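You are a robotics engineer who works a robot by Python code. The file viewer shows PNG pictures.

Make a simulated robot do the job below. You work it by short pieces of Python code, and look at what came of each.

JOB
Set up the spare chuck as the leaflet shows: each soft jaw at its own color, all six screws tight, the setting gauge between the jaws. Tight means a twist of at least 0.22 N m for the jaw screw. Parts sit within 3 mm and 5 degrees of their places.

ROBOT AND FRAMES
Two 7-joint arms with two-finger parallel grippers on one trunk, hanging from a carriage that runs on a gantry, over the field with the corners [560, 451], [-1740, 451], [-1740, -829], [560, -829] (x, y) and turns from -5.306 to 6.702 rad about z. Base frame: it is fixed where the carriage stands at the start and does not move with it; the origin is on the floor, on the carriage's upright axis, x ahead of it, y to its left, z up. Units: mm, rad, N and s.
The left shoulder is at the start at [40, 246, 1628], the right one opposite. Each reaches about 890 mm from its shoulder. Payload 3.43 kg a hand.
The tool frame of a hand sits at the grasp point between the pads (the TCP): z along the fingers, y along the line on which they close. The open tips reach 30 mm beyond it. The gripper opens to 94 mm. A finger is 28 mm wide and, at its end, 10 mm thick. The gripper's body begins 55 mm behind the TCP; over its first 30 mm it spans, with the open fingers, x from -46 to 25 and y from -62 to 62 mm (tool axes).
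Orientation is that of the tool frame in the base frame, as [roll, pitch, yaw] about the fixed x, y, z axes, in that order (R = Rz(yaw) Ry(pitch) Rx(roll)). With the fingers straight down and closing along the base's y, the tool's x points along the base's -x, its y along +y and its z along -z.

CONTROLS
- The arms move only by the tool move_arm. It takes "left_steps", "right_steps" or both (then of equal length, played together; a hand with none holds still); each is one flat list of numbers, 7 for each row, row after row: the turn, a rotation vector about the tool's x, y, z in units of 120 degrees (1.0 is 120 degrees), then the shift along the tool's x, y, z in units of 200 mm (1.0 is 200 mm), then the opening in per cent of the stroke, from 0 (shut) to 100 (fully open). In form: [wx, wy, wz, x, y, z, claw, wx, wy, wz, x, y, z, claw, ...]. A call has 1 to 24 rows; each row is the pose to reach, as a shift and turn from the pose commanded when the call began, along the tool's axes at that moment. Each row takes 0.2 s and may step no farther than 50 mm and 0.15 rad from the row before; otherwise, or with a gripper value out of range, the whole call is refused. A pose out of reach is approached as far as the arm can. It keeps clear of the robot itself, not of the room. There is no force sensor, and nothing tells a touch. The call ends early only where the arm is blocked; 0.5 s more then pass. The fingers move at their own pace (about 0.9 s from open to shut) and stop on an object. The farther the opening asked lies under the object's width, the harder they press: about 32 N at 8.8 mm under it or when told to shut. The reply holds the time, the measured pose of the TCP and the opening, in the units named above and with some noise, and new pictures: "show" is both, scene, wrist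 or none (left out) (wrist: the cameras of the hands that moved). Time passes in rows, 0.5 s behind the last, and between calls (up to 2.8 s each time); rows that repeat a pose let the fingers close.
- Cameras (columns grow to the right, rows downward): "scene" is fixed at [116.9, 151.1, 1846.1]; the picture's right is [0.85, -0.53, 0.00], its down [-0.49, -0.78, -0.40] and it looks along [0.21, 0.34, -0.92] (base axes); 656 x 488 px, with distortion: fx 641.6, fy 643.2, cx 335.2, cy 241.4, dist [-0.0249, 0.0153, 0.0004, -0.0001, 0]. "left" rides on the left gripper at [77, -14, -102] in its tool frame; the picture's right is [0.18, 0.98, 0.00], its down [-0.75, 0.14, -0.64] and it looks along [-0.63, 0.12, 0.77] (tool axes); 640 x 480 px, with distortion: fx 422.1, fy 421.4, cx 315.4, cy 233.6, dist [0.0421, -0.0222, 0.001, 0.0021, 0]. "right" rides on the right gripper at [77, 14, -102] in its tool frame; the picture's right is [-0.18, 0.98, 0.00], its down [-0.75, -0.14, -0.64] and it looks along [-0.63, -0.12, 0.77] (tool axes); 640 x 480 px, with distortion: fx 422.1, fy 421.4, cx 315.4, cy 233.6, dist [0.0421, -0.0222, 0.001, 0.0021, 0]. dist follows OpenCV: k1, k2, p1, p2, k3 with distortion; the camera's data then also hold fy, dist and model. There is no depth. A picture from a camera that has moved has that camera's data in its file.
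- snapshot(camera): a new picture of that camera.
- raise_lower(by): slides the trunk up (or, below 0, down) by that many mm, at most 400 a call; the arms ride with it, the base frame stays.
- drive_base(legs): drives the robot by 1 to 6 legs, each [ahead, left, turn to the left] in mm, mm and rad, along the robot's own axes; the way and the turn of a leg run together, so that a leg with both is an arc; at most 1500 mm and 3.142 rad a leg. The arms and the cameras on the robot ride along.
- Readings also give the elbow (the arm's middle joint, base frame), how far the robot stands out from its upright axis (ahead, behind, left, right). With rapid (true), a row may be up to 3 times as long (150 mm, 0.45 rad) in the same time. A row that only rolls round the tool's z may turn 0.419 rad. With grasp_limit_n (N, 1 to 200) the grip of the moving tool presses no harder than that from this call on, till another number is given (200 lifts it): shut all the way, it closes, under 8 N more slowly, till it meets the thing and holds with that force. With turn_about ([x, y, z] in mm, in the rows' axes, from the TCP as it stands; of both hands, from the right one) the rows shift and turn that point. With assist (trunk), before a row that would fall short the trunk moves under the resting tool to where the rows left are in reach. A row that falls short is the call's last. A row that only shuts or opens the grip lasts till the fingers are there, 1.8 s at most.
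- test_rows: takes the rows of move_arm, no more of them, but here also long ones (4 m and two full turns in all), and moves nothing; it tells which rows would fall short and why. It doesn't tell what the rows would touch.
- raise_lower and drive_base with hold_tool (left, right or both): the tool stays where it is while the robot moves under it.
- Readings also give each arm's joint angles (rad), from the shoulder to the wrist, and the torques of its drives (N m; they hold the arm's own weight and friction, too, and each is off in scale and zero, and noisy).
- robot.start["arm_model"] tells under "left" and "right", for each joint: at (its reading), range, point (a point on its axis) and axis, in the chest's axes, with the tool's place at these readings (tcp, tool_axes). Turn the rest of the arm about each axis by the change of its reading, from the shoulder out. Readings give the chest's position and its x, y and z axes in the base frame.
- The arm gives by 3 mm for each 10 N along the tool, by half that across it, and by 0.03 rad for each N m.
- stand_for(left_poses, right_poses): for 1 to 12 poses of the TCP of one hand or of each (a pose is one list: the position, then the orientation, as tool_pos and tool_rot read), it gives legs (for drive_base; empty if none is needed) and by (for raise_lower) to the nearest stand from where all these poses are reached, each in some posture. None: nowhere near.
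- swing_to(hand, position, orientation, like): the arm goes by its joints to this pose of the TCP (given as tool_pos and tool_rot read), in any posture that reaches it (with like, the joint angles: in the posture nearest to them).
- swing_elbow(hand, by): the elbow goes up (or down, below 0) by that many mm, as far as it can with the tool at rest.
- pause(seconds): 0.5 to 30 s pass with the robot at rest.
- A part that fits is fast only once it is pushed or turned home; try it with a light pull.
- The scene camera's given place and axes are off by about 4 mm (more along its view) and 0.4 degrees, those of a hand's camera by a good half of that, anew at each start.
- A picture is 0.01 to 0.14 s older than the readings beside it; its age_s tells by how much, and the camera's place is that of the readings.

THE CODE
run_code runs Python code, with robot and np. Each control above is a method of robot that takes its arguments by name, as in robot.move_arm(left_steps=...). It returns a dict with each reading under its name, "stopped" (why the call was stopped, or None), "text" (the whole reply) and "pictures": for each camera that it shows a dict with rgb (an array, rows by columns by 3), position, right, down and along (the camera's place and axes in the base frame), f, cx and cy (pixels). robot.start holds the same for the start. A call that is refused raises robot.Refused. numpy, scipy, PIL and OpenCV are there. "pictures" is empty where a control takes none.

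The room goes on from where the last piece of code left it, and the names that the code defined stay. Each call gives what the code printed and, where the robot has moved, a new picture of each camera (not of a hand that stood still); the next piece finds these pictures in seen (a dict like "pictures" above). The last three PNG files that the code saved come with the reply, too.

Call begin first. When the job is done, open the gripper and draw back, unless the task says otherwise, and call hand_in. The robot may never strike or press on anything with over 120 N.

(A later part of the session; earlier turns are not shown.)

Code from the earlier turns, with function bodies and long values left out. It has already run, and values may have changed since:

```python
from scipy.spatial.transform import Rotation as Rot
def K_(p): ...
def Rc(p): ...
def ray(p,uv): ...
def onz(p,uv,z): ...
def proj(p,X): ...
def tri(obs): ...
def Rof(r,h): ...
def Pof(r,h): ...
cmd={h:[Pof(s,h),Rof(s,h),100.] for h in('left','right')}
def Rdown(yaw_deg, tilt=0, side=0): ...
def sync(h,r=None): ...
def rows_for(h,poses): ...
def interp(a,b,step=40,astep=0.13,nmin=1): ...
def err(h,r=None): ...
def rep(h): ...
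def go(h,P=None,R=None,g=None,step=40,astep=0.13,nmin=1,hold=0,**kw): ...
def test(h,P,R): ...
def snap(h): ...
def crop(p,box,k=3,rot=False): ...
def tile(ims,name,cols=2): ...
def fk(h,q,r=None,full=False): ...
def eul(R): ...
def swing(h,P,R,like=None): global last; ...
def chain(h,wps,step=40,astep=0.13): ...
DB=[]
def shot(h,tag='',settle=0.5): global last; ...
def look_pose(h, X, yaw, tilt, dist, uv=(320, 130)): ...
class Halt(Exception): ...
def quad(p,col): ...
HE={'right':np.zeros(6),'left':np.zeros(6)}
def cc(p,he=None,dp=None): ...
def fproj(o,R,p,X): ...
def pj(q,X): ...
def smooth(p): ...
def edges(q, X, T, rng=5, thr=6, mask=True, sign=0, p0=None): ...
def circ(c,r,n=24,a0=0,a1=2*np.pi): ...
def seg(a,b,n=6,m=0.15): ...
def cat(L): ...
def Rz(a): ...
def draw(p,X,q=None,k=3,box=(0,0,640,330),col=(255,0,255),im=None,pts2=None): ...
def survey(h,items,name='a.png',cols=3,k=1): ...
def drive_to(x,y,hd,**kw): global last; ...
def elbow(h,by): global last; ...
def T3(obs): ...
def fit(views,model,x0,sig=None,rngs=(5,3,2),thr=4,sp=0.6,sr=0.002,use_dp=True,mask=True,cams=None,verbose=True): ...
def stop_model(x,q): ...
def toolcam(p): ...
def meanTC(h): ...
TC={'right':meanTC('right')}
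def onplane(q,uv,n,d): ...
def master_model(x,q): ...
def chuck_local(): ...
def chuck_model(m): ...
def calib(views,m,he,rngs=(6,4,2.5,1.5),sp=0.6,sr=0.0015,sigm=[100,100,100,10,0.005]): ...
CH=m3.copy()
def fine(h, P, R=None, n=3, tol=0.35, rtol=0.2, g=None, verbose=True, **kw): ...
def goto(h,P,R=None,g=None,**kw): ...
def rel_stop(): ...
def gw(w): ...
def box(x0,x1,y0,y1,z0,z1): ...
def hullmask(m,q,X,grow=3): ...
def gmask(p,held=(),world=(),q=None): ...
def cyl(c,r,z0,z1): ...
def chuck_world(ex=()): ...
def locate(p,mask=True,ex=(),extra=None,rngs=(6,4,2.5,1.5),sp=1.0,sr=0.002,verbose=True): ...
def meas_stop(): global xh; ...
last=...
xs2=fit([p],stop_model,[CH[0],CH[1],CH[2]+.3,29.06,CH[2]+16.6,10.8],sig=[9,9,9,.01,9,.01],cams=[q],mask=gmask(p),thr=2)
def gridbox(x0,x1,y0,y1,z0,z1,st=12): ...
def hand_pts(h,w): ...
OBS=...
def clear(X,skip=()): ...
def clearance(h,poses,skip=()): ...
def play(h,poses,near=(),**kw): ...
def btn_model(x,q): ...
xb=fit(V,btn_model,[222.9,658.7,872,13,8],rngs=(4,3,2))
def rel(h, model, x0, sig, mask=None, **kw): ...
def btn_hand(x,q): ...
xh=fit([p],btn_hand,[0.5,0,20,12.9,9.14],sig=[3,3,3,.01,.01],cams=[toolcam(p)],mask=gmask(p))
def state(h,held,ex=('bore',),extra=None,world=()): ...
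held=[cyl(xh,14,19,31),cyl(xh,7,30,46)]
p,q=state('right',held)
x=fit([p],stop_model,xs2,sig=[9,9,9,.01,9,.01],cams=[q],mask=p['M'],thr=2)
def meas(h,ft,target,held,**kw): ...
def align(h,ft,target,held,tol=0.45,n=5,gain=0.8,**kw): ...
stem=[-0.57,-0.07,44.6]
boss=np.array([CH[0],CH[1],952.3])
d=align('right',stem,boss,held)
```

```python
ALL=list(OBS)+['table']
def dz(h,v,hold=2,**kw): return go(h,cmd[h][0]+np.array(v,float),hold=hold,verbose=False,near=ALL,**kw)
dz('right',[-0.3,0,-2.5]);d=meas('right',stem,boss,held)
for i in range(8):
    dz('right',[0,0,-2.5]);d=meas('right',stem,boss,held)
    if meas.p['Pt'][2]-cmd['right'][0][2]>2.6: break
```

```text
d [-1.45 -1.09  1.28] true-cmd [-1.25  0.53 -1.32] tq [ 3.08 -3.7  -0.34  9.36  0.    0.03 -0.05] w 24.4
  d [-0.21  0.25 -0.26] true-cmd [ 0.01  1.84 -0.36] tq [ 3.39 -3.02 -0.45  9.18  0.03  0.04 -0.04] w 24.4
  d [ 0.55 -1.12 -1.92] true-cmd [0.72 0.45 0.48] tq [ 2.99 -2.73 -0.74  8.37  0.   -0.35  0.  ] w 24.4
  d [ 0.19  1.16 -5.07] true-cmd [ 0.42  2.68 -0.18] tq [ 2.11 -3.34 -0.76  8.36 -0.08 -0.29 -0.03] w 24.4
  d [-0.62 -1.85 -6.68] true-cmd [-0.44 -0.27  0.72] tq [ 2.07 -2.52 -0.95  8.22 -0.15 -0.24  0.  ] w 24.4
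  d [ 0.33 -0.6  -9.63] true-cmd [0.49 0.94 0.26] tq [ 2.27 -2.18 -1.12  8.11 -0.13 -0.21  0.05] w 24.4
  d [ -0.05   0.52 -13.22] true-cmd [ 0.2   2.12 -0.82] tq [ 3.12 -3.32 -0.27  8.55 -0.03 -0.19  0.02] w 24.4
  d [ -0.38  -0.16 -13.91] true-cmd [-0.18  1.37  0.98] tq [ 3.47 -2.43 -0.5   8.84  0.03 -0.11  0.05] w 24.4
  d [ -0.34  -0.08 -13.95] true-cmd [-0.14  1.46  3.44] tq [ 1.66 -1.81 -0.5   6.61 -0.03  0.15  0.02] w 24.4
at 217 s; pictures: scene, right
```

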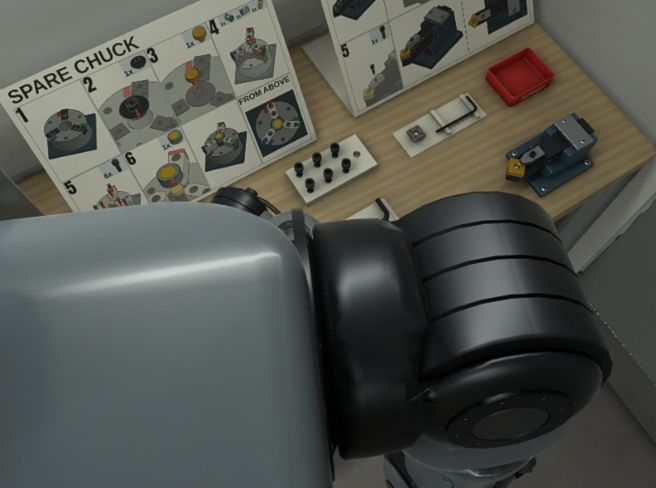

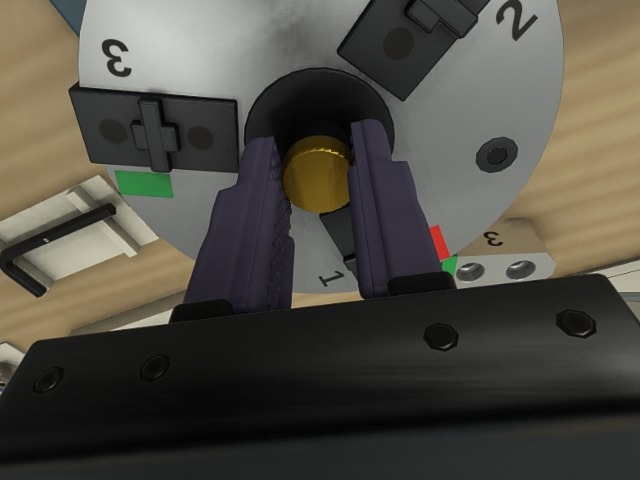

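```python
dz('right',[0,0,-2.0]);d=meas('right',stem,boss,held)
dz('right',[0,0,4.5],hold=1)
go('right',g=gw(48),hold=3,verbose=False,near=ALL)
go('right',cmd['right'][0]+[0,-10,30],step=10,near=ALL,hold=2)
OBS['boss']=('c',CH[0],CH[1],14,963)
p,q=state('right',[])
x=fit([p],btn_model,[CH[0],CH[1],962,12.9,9.14],sig=[9,9,9,.01,.01],cams=[q],mask=p['M']);print(x[:3]-CH[:3])
draw(p,btn_model(x,q)[0],q,2.5).save('a.png')
```

```text
d [ -0.42   0.02 -13.87] true-cmd [-0.13  1.55  5.53] tq [ 1.06 -1.53  0.52  5.46  0.08 -0.03  0.03] w 24.4
right t 220.9 pos [ 178.9  462.2 1012.4] err [-0.96 -0.89  0.4 ] [ 0.35 -0.25  0.09] w 47.6 q [-0.33  0.07 -0.37  2.   -0.58 -1.68  0.78]
fit n 40 med 0.13 x [180.27 475.22 963.19  12.9    9.14]
[-0.15 -0.16 28.28]
at 221 s; pictures: scene, right, a.png
```

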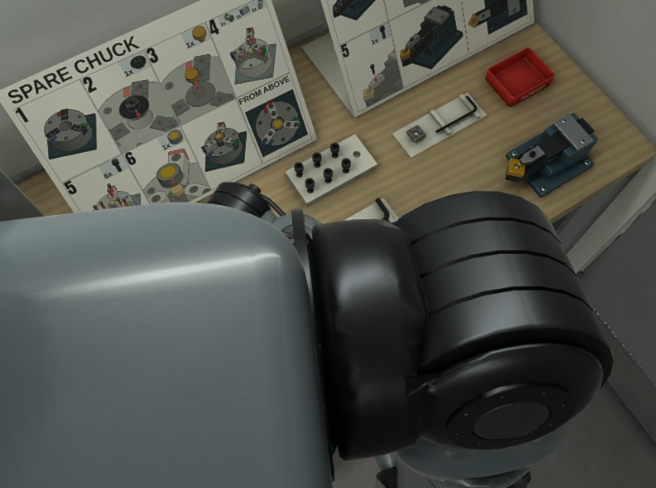

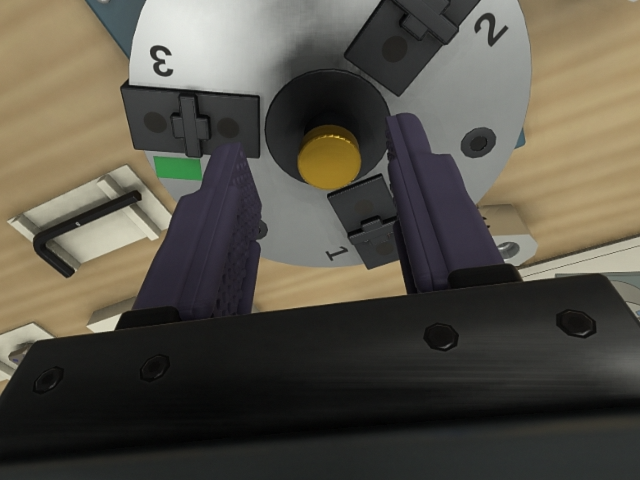

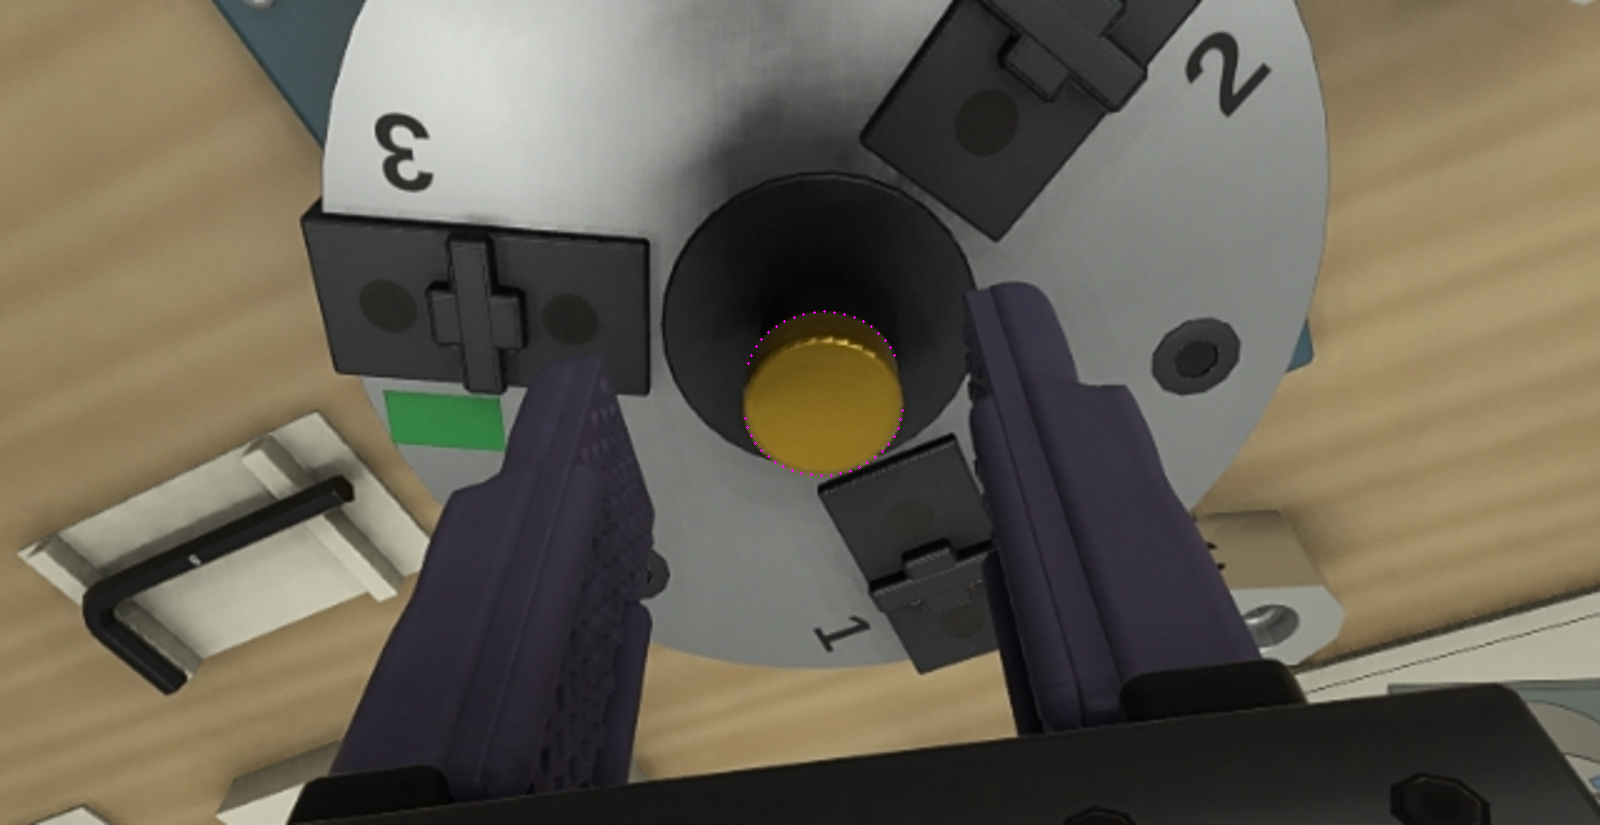

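```python
h1=T3([(23,(301,109)),(3,(69,104)),(2,(60,88))]);h2=T3([(23,(353,139)),(3,(45,143)),(2,(42,127))]);print(h1,h2)
zt=(h1[0][2]+h2[0][2])/2;c=(h1[0]+h2[0])/2;u=h1[0]-h2[0];ang=np.degrees(np.arctan2(u[1],u[0]));print(c,ang,np.linalg.norm(u))
q=cc(DB[23])
for uv in [(281.5,62),(253.5,115.5),(268,124),(298,72),(390,127),(391,150),(380,164),(356,170)]:
    print(uv,Rz(-ang)@(onz(q,uv,zt)-c))
tile([crop(DB[23],(230,30,410,180),5),crop(DB[3],(0,40,180,190),5)],'a.png')
```

```text
(array([140.23, 630.67, 880.23]), [array([ 1.4, -0.9]), array([-1.1, -2.4]), array([0.3, 1.2])]) (array([110.1 , 642.19, 881.35]), [array([ 1.2, -1.2]), array([-0.7, -1.7]), array([-0.4,  0.8])])
[125.17 636.43 880.79] -20.933487283848894 32.285471419837734
(281.5, 62) [ 36.25 -15.25   0.  ]
(253.5, 115.5) [36.34 16.36  0.  ]
(268, 124) [27.67 16.78  0.  ]
(298, 72) [ 27.11 -15.14   0.  ]
(390, 127) [-29.27 -14.65   0.  ]
(391, 150) [-38.11  -3.9    0.  ]
(380, 164) [-38.16   6.41   0.  ]
(356, 170) [-28.63  16.6    0.  ]
at 221 s; pictures: a.png
```

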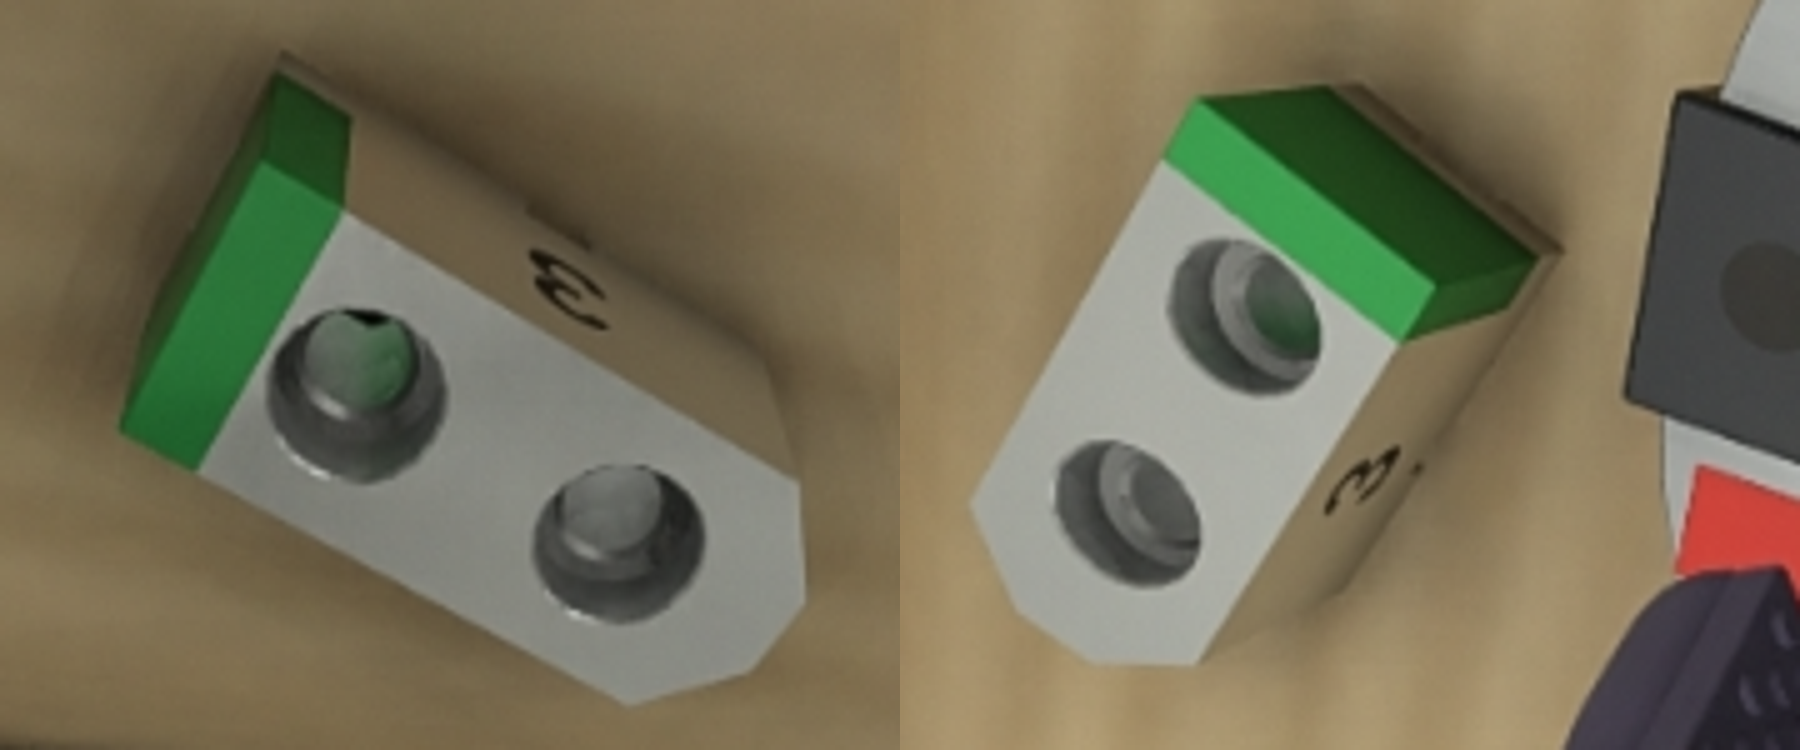

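```python
def jaw_local(sh):
    hw,uo,ub,uc,un,nw,rc=sh
    L=[circ([16,0,0],rc,20),circ([-16,0,0],rc,20),seg([ub,hw,0],[uc,hw,0],14,.05),seg([uc,-hw,0],[ub,-hw,0],14,.05),seg([uc,hw,0],[un,nw,0],4,.2),seg([un,nw,0],[un,-nw,0],4,.2),seg([un,-nw,0],[uc,-hw,0],4,.2),seg([ub,-hw,0],[ub,hw,0],8,.1),seg([uo,-hw,0.1],[uo,hw,0.1],8,.1)]
    return cat(L)
def jaw_full(x,q):
    X,T=jaw_local(x[4:]);R=Rz(x[3]);return X@R.T+x[:3],T@R.T
V=[DB[23],DB[3],DB[2],DB[8],DB[9],DB[0]]
xj=fit(V,jaw_full,[125.2,637,881,-21,15.5,36,27,-29,-38,5,9],rngs=(5,3,2))
JS=xj[4:].copy()
tile([draw(p,jaw_full(xj,q)[0],q,4,tuple(int(v) for v in np.r_[pj(q,xj[:3])[0]-[80,80],pj(q,xj[:3])[0]+[80,60]])) for p,q in zip(V,fit.cams)],'a.png',3)
```

```text
fit n 512 med 0.11 x [127.1  634.21 885.62 -21.51  15.58  35.13  26.15 -28.21 -37.36   5.09   9.04]
at 221 s; pictures: a.png
```

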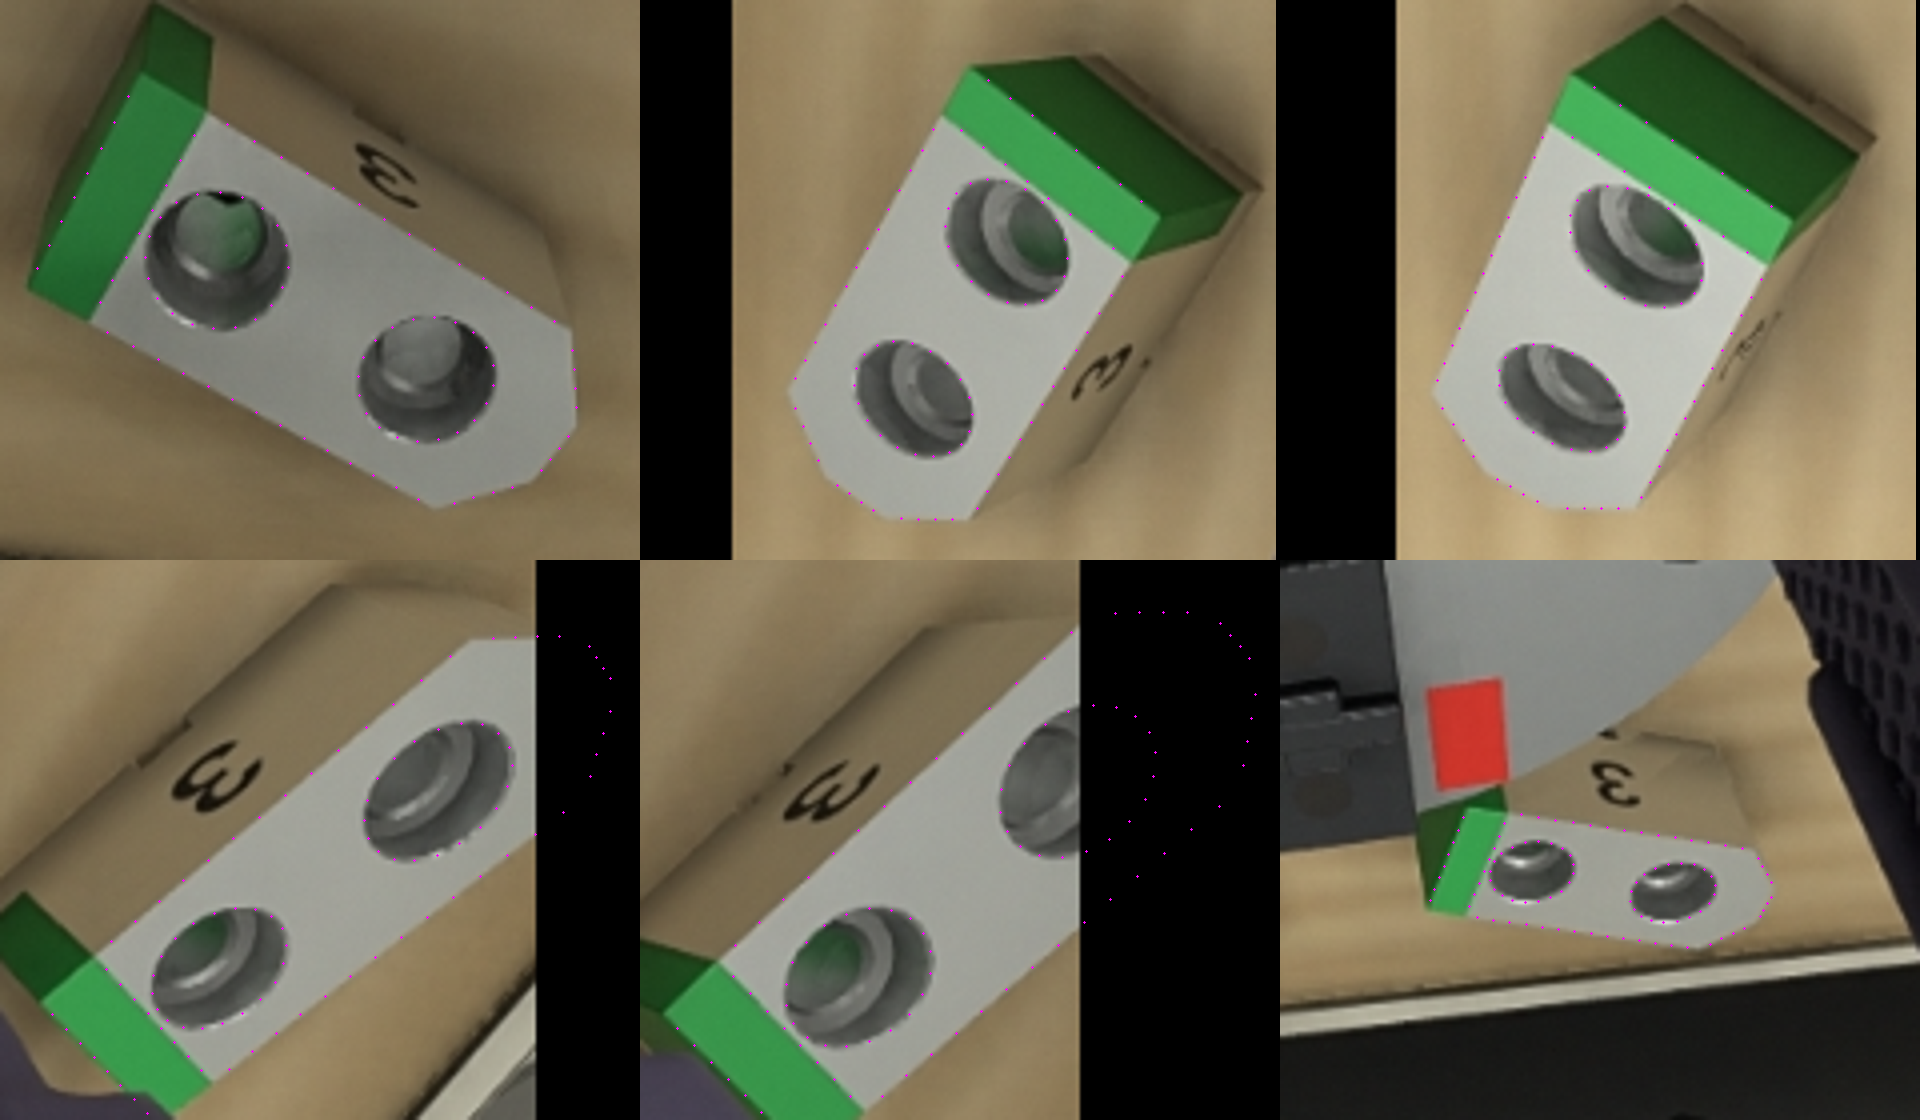

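```python
go('right',[190,480,1040],Rdown(70))
drive_to(-70,205,90)
go('right',[150,560,1030],Rdown(110),g=gw(56))
OBS['gj']=('c',127,634,40,886)
go('right',[xj[0],xj[1],990],Rdown(xj[3]+180))
go('right',[xj[0],xj[1],930],hold=2)
def jaw_model(x,q):
    X,T=jaw_local(JS);R=Rz(x[3]);return X@R.T+x[:3],T@R.T
x,p=rel('right',jaw_model,xj[:4],[5,5,3,5]);print(x[:3]-p['P'],p['R'].T@(x[:3]-p['P']))
draw(p,jaw_model(x,0)[0],None,2.5).save('a.png')
```

```text
right t 221.6 pos [ 190.3  479.4 1040.3] err [ 0.3 -0.6  0.3] [ 0.11 -0.2  -0.29] w 47.6 q [-0.31 -0.01 -0.32  2.04 -0.54 -1.77  0.76]
None [-71.0, 203.1, 1525.4] [0.0039, 1.0, 0.0]
left t 225.0 pos [-343.3  478.8 1080.4] err [0. 0. 0.] [0. 0. 0.] w 94.0 q [-0.45 -0.16  0.16  2.29  0.41 -1.8  -1.75]
right t 225.0 pos [  22.9  492.1 1039. ] err [0. 0. 0.] [0. 0. 0.] w 47.6 q [-0.31 -0.01 -0.33  2.04 -0.54 -1.77  0.77]
right t 226.2 pos [ 151.1  554.6 1029.2] err [ 1.1 -5.4 -0.8] [0.   0.16 0.1 ] w 55.5 q [-0.2  -0.15  0.15  1.94 -0.63 -1.76  0.09]
right t 228.0 pos [129.  633.1 989.9] err [ 1.9  -1.11 -0.1 ] [-0.1   0.16  0.19] w 55.5 q [ 0.07 -0.06  0.09  1.56 -0.89 -1.66 -0.41]
right t 228.9 pos [130.4 634.7 929. ] err [ 3.3   0.49 -1.  ] [-0.23 -0.03  0.02] w 55.5 q [ 0.1   0.1  -0.1   1.37 -0.78 -1.42 -0.34]
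fit n 93 med 0.18 x [126.73 634.69 884.64 -21.22]
[ -3.67  -0.01 -44.36] [-3.5   1.19 44.36]
at 229 s; pictures: scene, right, left, a.png
```

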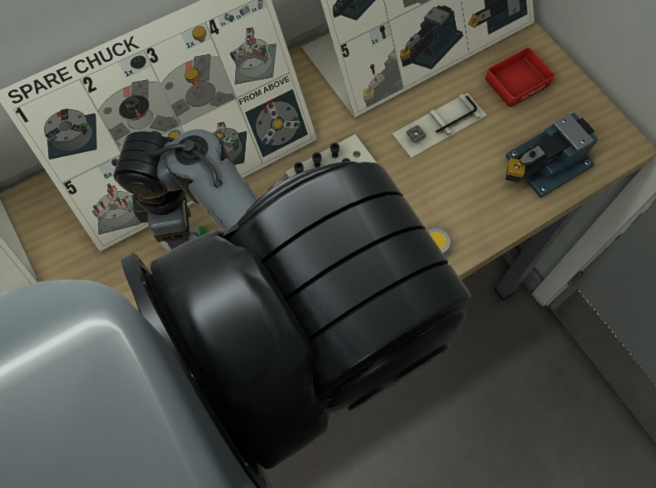

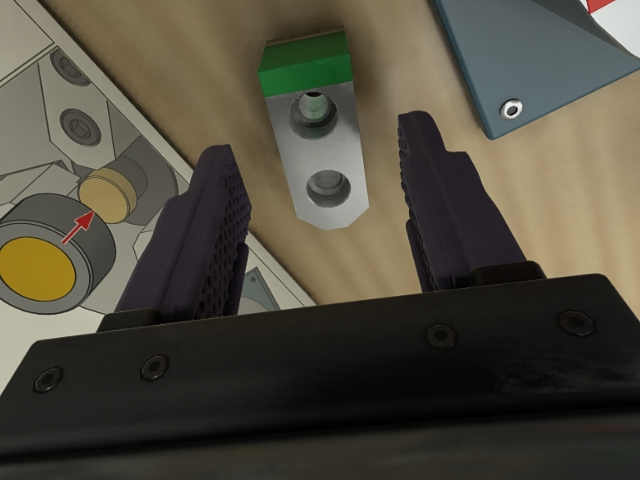

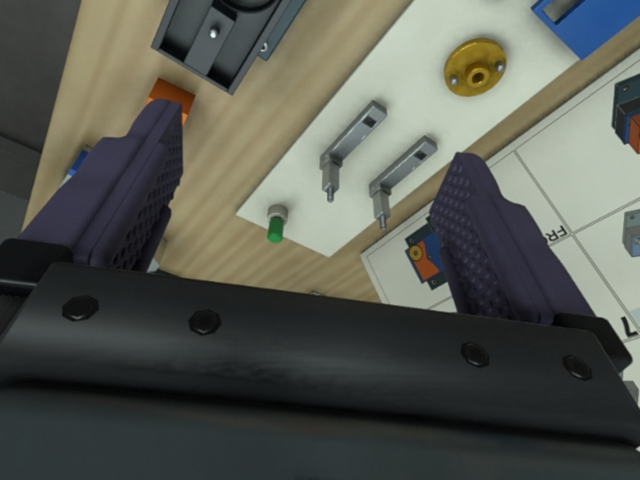

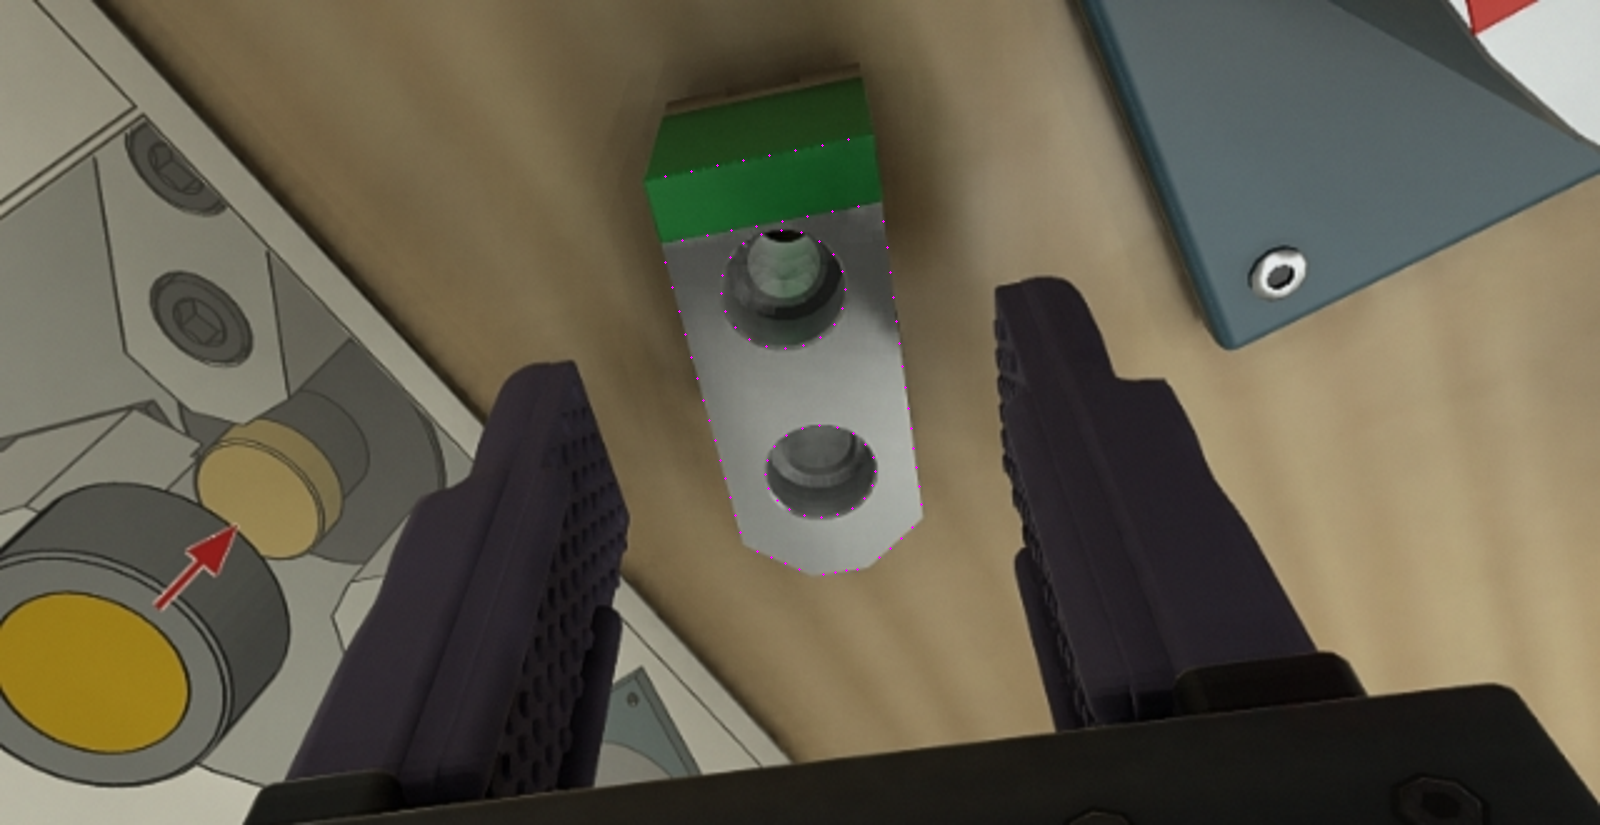

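```python
def jaw_hand(x,q):
    X,T=jaw_local(JS);R=jawR(x);return X@R.T+x[:3],T@R.T
def jawR(x): return Rot.from_rotvec(np.radians(x[3:6])).as_matrix()@Rot.from_euler('z',180*jawR.flip,degrees=True).as_matrix()@np.diag([1.,-1,-1])
def pick_jaw(x,p,flip):
    d=x[:3]-p['P']
    go('right',cmd['right'][0]+d+[0,0,9],step=10,hold=2,near=ALL)
    x,p=rel('right',jaw_model,x,[5,5,3,5]);print('before closing',p['R'].T@(x[:3]-p['P']))
    go('right',g=0,hold=5,near=ALL)
    go('right',cmd['right'][0]+[0,0,30],step=8,near=ALL)
    p=shot('right');jawR.flip=flip
    xh=fit([p],jaw_hand,[0,0,9,0,0,0],sig=[3,3,3,1,2,2],cams=[toolcam(p)],mask=gmask(p),rngs=(8,5,3,2))
    draw(p,jaw_hand(xh,0)[0],toolcam(p),4,(200,50,440,300)).save('a.png');return xh
xh=pick_jaw(x,p,0)
```

```text
right t 230.3 pos [126.7 634.3 894.7] err [3.27 0.1  0.06] [-0.19  0.08  0.02] w 55.5 q [ 0.14  0.15 -0.22  1.24 -0.68 -1.29 -0.34]
fit n 93 med 0.18 x [126.91 635.37 886.   -21.44]
before closing [-0.19 -1.11  8.69]
right t 232.3 pos [126.7 634.4 894.7] err [3.27 0.2  0.06] [-0.19  0.08  0.02] w 30.9 q [ 0.14  0.15 -0.22  1.24 -0.68 -1.29 -0.34]
right t 233.6 pos [126.  635.  923.4] err [ 2.57  0.8  -1.24] [-0.19  0.08  0.02] w 30.9 q [ 0.11  0.11 -0.13  1.35 -0.76 -1.4  -0.33]
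fit n 62 med 0.29 x [ 0.45 -0.24 10.12  0.5  -1.29 -0.32]
at 234 s; pictures: scene, right, a.png
```

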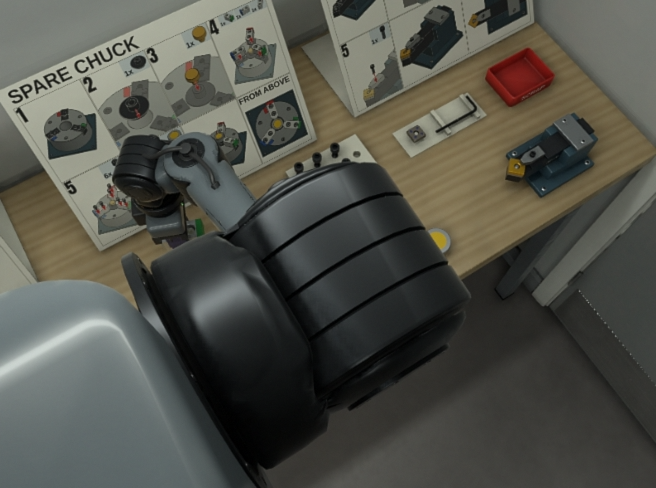

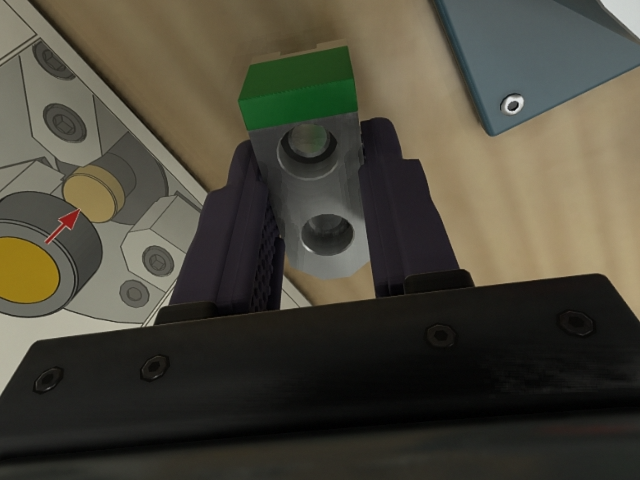

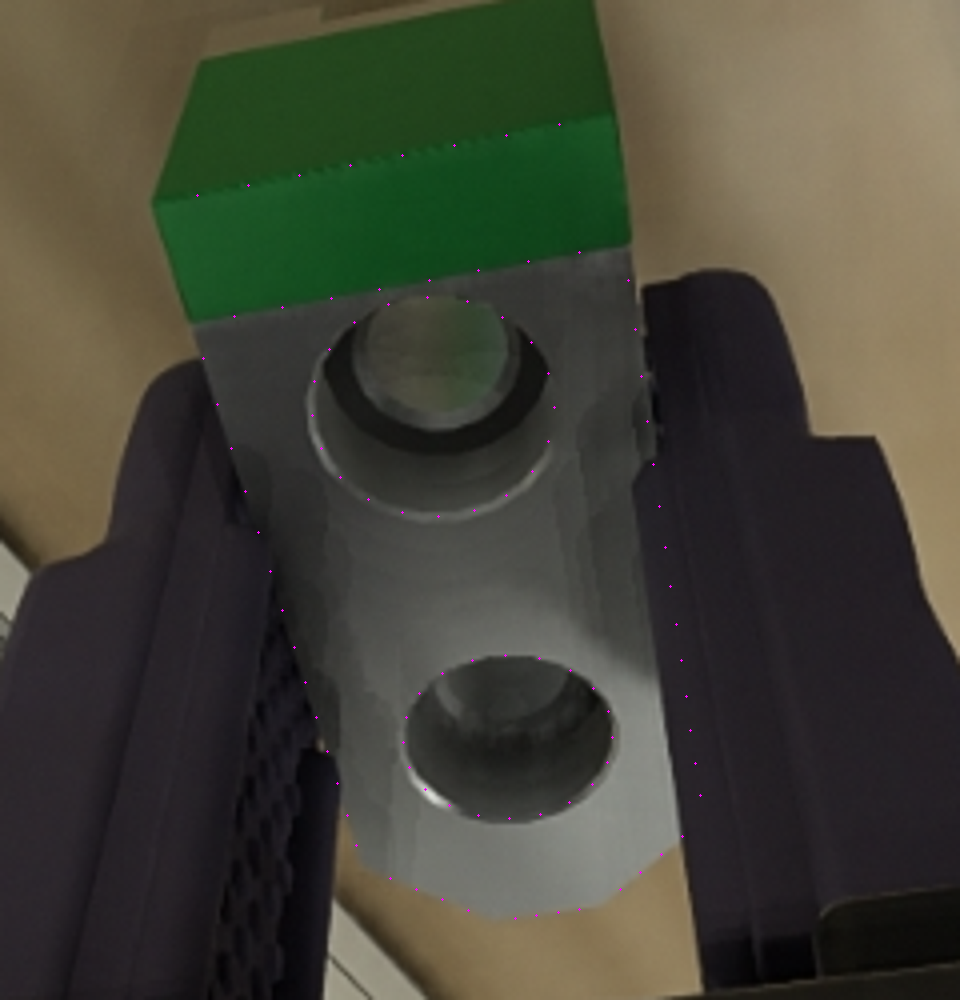

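```python
p=DB[-1]
x2=fit([p],jaw_hand,[0,0,9,0,0,0],sig=[3,3,3,.1,.1,2],cams=[toolcam(p)],mask=gmask(p),rngs=(5,3,2))
pb=DB[-2];x3=fit([pb],jaw_hand,[0,-1,9,0,0,0],sig=[3,3,3,2,2,2],cams=[toolcam(pb)],mask=gmask(pb),rngs=(5,3,2))
x4=fit([pb],jaw_hand,[0,-1,9,0,0,0],sig=[3,3,3,.1,.1,2],cams=[toolcam(pb)],mask=gmask(pb),rngs=(5,3,2))
del OBS['gj']
def seat(k): 
    a=CH[3]+90+120*k;return CH[:3]+Rz(a)@[61,0,3],a
Sg,ag=seat(2)
go('right',[127,634,1030])
go('right',[Sg[0],Sg[1],1030],Rdown(ag+180),hold=1)
```

```text
fit n 60 med 0.3 x [ 1.4  -0.18  8.51  0.02 -0.04 -0.44]
fit n 92 med 0.18 x [ 1.56 -0.56  8.63  0.57 -0.07 -0.11]
fit n 93 med 0.18 x [ 1.63 -0.57  8.53  0.03 -0.   -0.11]
right t 235.1 pos [ 130.3  633.5 1028.8] err [ 3.3 -0.5 -1.2] [-0.23 -0.03  0.02] w 30.9 q [ 0.07 -0.17  0.2   1.67 -0.93 -1.8  -0.47]
right t 238.0 pos [ 234.9  444.  1031.9] err [ 1.7  -0.79  1.9 ] [ 0.25 -0.21  0.07] w 30.9 q [-0.55 -0.14  0.23  2.21  0.01 -1.65 -1.33]
at 238 s; pictures: scene, right
```

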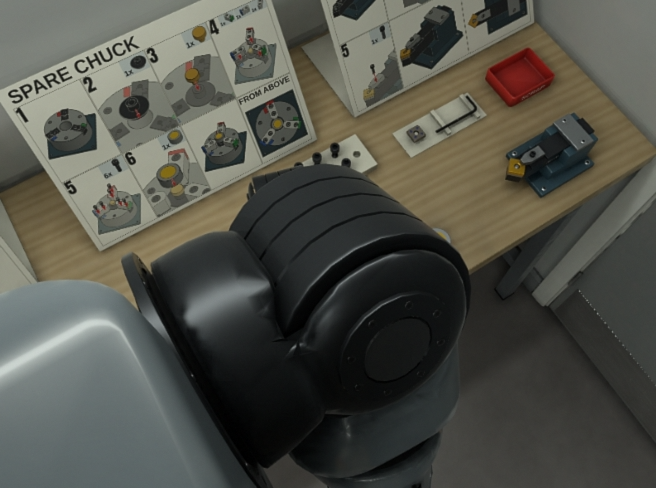

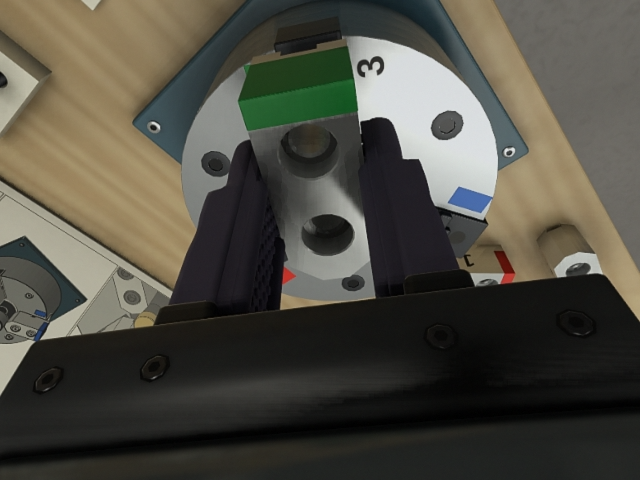

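```python
A_=np.array([np.r_[p['R'].T@(p['position']-p['P'])-TC['right'][0],np.degrees(Rot.from_matrix(p['R'].T@Rc(p)@TC['right'][1].T).as_rotvec())] for p in DB])
print(A_[:,:3].T.round(1));print(A_.std(0),A_.mean(0))
```

```text
[[ 1.1 -0.2 -0.8 -1.3 -0.3  1.5  0.8  0.4 -1.7 -1.2 -1.5  1.5  0.1  0.5 -0.  -2.1  0.4  0.8 -1.   0.3  0.3  0.2  1.4 -0.8  1.8 -0.5 -0.2  0.8  0.4
   0.4  0.8 -0.5  0.2 -0.1  1.3  0.8  0.5  0.5  0.5  0.5  0.5 -0.   0.5  0.6  0.4  0.7  0.6  0.2  0.3  1.3  0.3  0.2  0.2 -1.2  0.2 -1.   1.2 -1.7
  -0.4  0.4 -0.8 -0.7 -0.5 -2.8 -0.1 -1.8 -0.2]
 [-0.1 -0.5  0.7  1.1 -0.   0.7  0.8  1.5 -0.8 -2.   1.6  0.4  0.4 -0.5 -1.4 -0.4  0.4 -0.8 -0.1 -1.8  1.   0.2 -0.3 -0.8  0.9 -0.7 -0.3 -0.5 -0.3
  -1.5 -0.3  0.1 -0.6  0.8 -0.8 -0.3 -0.5 -0.5 -0.5 -0.5 -0.5 -0.7 -0.1 -0.8  0.  -0.1 -0.2 -0.3  0.4  0.9 -0.8 -0.3 -0.3 -0.7  0.1  0.3 -0.2 -0.4
   0.3 -0.4 -0.7 -0.7 -0.4  0.4  0.9 -0.2 -0.6]
 [-1.4 -0.7  0.  -1.2 -0.2  0.5  1.3  0.8  0.  -0.7 -0.6  1.1 -0.9 -0.4  0.1 -1.3  1.7 -0.4  0.3  1.   0.1  0.1  1.1 -0.8  0.3  2.1 -1.1 -0.2 -0.2
  -0.2 -1.4 -0.   1.1  2.3  1.   1.  -1.  -0.9 -0.9 -0.9 -0.9  0.1  0.4  0.6  0.7  0.3 -0.5 -0.1 -0.8 -0.5  0.  -0.3 -0.3 -0.2  0.2  1.5  0.2  0.5
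   0.4  0.2  0.7  0.7  0.9 -1.   1.2  0.2  0.8]]
[0.93 0.7  0.84 0.06 0.07 0.08] [ 0.03 -0.17  0.08  0.   -0.02 -0.01]
at 238 s; pictures: none, as the robot has not moved
```

```python
TC['right']=meanTC('right');print(TC['right'][0])
def unify(p):
    if p.get('uni'): return p
    h=p['h'];t,Rt=TC[h];R2=Rc(p)@Rt.T;R=Rot.from_matrix([p['R'],R2]).mean().as_matrix();P=(p['P']+np.array(p['position'])-R2@t)/2
    p['raw']=(p['P'],p['R'],p['position'],Rc(p));p['P']=P;p['R']=R;p['position']=P+R@t;p['right'],p['down'],p['along']=(R@Rt).T;p['uni']=True;return p
for p in DB: unify(p)
_shot=shot
def shot(h,tag='',settle=0.5):
    p=_shot(h,tag,settle);p['cmd']=(cmd[h][0].copy(),cmd[h][1].copy())
    return unify(p) if h in TC else p
m4,he4,dp4=calib(DB[:12],CH.copy(),HE['right'],sp=0.45,sr=0.001);print(m4,m4[4].round(4),np.degrees(he4[:3]),he4[3:]);print(np.c_[np.degrees(dp4[:,:3]),dp4[:,3:]].std(0))
```

```text
[  77.13   14.19 -102.19]
[0.09, 0.1, 0.08, 0.09, 0.1, 0.07, 0.09, 0.08, 0.1, 0.07, 0.12, 0.12]
[180.23 475.83 934.54  -0.1    1.  ] 1.0015 [-0.09 -0.1  -0.06] [-0.51 -0.46  1.06]
[0.02 0.01 0.04 0.29 0.32 0.31]
at 238 s; pictures: none, as the robot has not moved
```

```python
HE['right']=he4;CH=m4.copy()
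JH=35.0
def jaw_held(xh): 
    return [box(-38,36,-16,16,-JH-0.5,0.5)@jawR(xh).T+xh[:3]]
def inhand_jaw(p,xh,sig=[3,3,3,.3,.15,2]):
    x0=np.r_[xh[:3],0,0,0]
    return fit([p],jaw_hand,x0,sig=sig,cams=[toolcam(p)],mask=gmask(p),rngs=(4,2.5,1.5),verbose=False)
CENTER=[cyl(CH,14,935,964)]
def meas_jaw(k,xh,world=(),upd=True):
    S,a=seat(k);p,q=state('right',jaw_held(xh),world=CENTER+list(world),ex=('bore','hole%d'%k)+tuple(DONE))
    x=inhand_jaw(p,xh) if upd else xh
    Rw=p['Rt']@jawR(x);b=p['Pt']+p['Rt']@x[:3]+Rw@[0,0,-JH]
    w=np.degrees(Rot.from_matrix(Rw@Rz(a).T).as_rotvec());d=b-S
    print('  d(rad,tan,z)',Rz(-a)@d,'rot',Rz(-a)@w,'inhand',x,'t-c',p['Pt']-cmd['right'][0],'tq',np.array(last['right_joint torques'])[[0,1,3,5,6]],'n',len(locate.X))
    meas_jaw.p=p;meas_jaw.q=q;meas_jaw.x=x;meas_jaw.off=p['Pt']-cmd['right'][0];return d,w
DONE=[]
xh=inhand_jaw(DB[-1],np.array([1.4,-.2,8.5,0,0,0]));print(xh)
Sg,ag=seat(2)
go('right',Sg+[0,0,JH+xh[2]+14]-Rdown(ag+180)@[xh[0],xh[1],0],step=10,hold=2,near=ALL)
d,w=meas_jaw(2,xh)
draw(meas_jaw.p,locate.X,meas_jaw.q,2.5).save('a.png')
```

```text
[ 0.98 -0.19  8.97  0.12 -0.08 -0.44]
right t 239.3 pos [233.9 443.2 994.9] err [ 1.85 -2.37 -0.61] [ 0.15 -0.15 -0.04] w 30.9 q [-0.54 -0.14  0.23  2.11  0.01 -1.56 -1.32]
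  d(rad,tan,z) [ 2.22 -0.4  14.16] rot [0.15 0.07 0.54] inhand [ 0.88  0.05  8.93  0.06 -0.09 -0.48] t-c [ 1.91 -1.41  0.13] tq [ 0.01  0.56  9.93 -0.01 -0.03] n 79
at 239 s; pictures: scene, right, a.png
```

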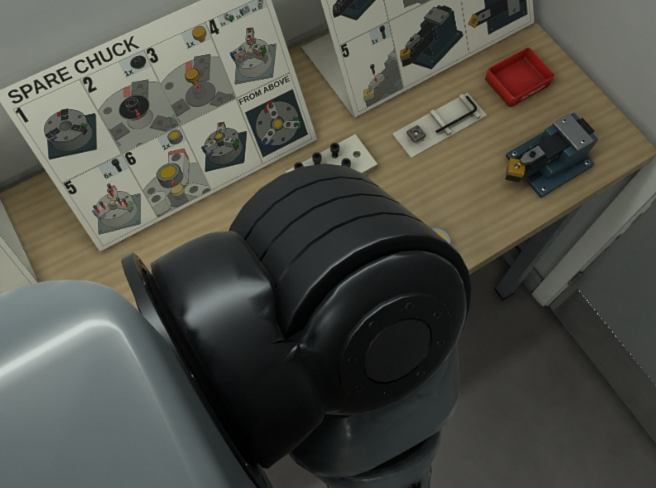

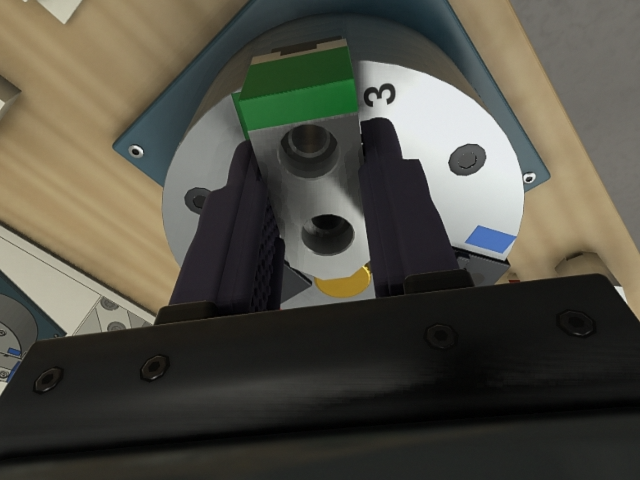

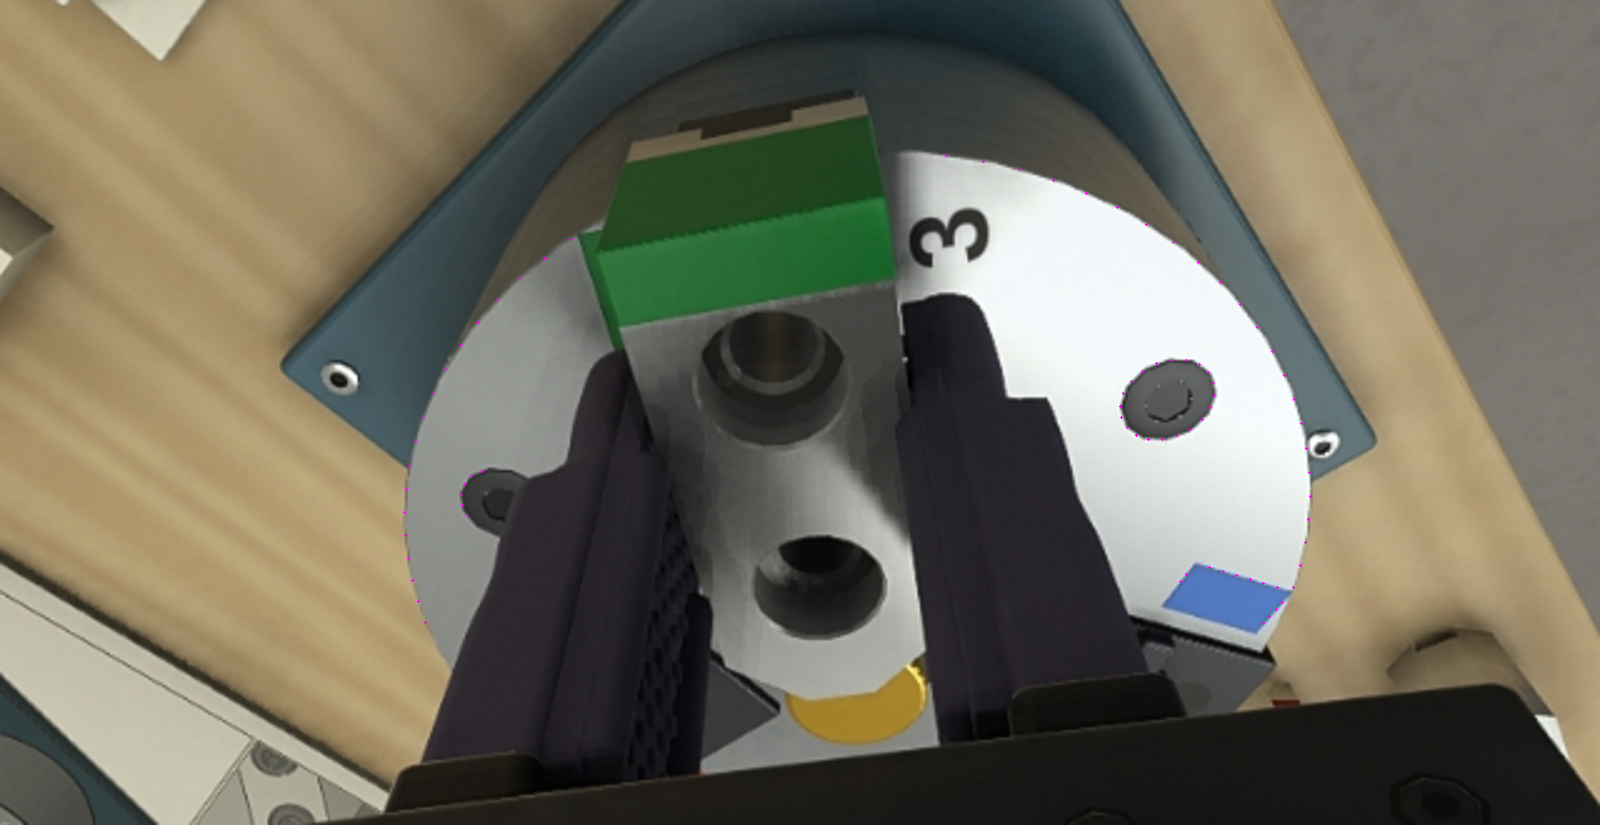

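```python
def seat_jaw(k,xh,d,w,zs=(7,7,4.5,2.5,0.5,-1.5,-3.5)):
    z=d[2];first=True
    for zt in zs:
        R=cmd['right'][1]
        if first: R=Rot.from_rotvec(-np.radians(w)).as_matrix()@R
        gain=1.0 if first else (0.7 if np.linalg.norm(d[:2])>0.3 and zt>2 else 0)
        lever=cmd['right'][1]@[0,0,44]-R@[0,0,44]
        go('right',cmd['right'][0]+[-gain*d[0],-gain*d[1],zt-z]+lever,R,hold=2,step=5,near=ALL,verbose=False);z=zt;first=False
        print('aim z',zt,end='');d,w=meas_jaw(k,xh)
        if d[2]-zt>3.2: break
    return d,w
d,w=seat_jaw(2,xh,d,w)
```

```text
aim z 7  d(rad,tan,z) [-0.34  0.33  6.37] rot [-0.21  0.11 -0.08] inhand [ 0.95  0.    8.82  0.19 -0.08 -0.38] t-c [ 1.87 -0.83 -0.61] tq [ 0.52  0.65  9.67 -0.07  0.04] n 85
aim z 7  d(rad,tan,z) [ 0.61 -1.04  6.95] rot [-0.23  0.06 -0.01] inhand [ 0.94  0.04  8.82  0.14 -0.1  -0.44] t-c [ 1.91 -2.13 -0.03] tq [ 0.8   0.72  9.8  -0.07  0.01] n 85
aim z 4.5  d(rad,tan,z) [ 0.1  -0.08  5.04] rot [-0.26  0.06 -0.06] inhand [ 0.95  0.04  8.82  0.14 -0.09 -0.39] t-c [ 1.95 -1.86  0.56] tq [ 0.01 -0.58  9.67  0.12  0.03] n 84
aim z 2.5  d(rad,tan,z) [ 0.02 -0.28  3.32] rot [-0.28  0.02 -0.14] inhand [ 0.95 -0.01  8.86  0.16 -0.09 -0.31] t-c [ 1.75 -2.01  0.88] tq [ 0.71  0.65  9.79 -0.07  0.03] n 82
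aim z 0.5  d(rad,tan,z) [-0.03 -0.25  0.8 ] rot [-0.23  0.04 -0.14] inhand [ 0.94 -0.    8.86  0.16 -0.09 -0.3 ] t-c [ 1.72 -1.99  0.35] tq [ 0.61 -0.4   9.51  0.    0.02] n 82
aim z -1.5  d(rad,tan,z) [-0.04 -0.15  0.46] rot [-0.18  0.07 -0.14] inhand [ 0.96  0.    8.84  0.16 -0.08 -0.3 ] t-c [ 1.74 -1.93  1.99] tq [-0.01 -0.63  8.    0.23 -0.09] n 82
aim z -3.5  d(rad,tan,z) [-0.07 -0.09  0.4 ] rot [-0.19  0.07 -0.12] inhand [ 0.94 -0.01  8.86  0.15 -0.08 -0.32] t-c [ 1.76 -1.88  3.96] tq [-0.38 -0.3   6.88  0.49 -0.07] n 82
at 245 s; pictures: scene, right
```

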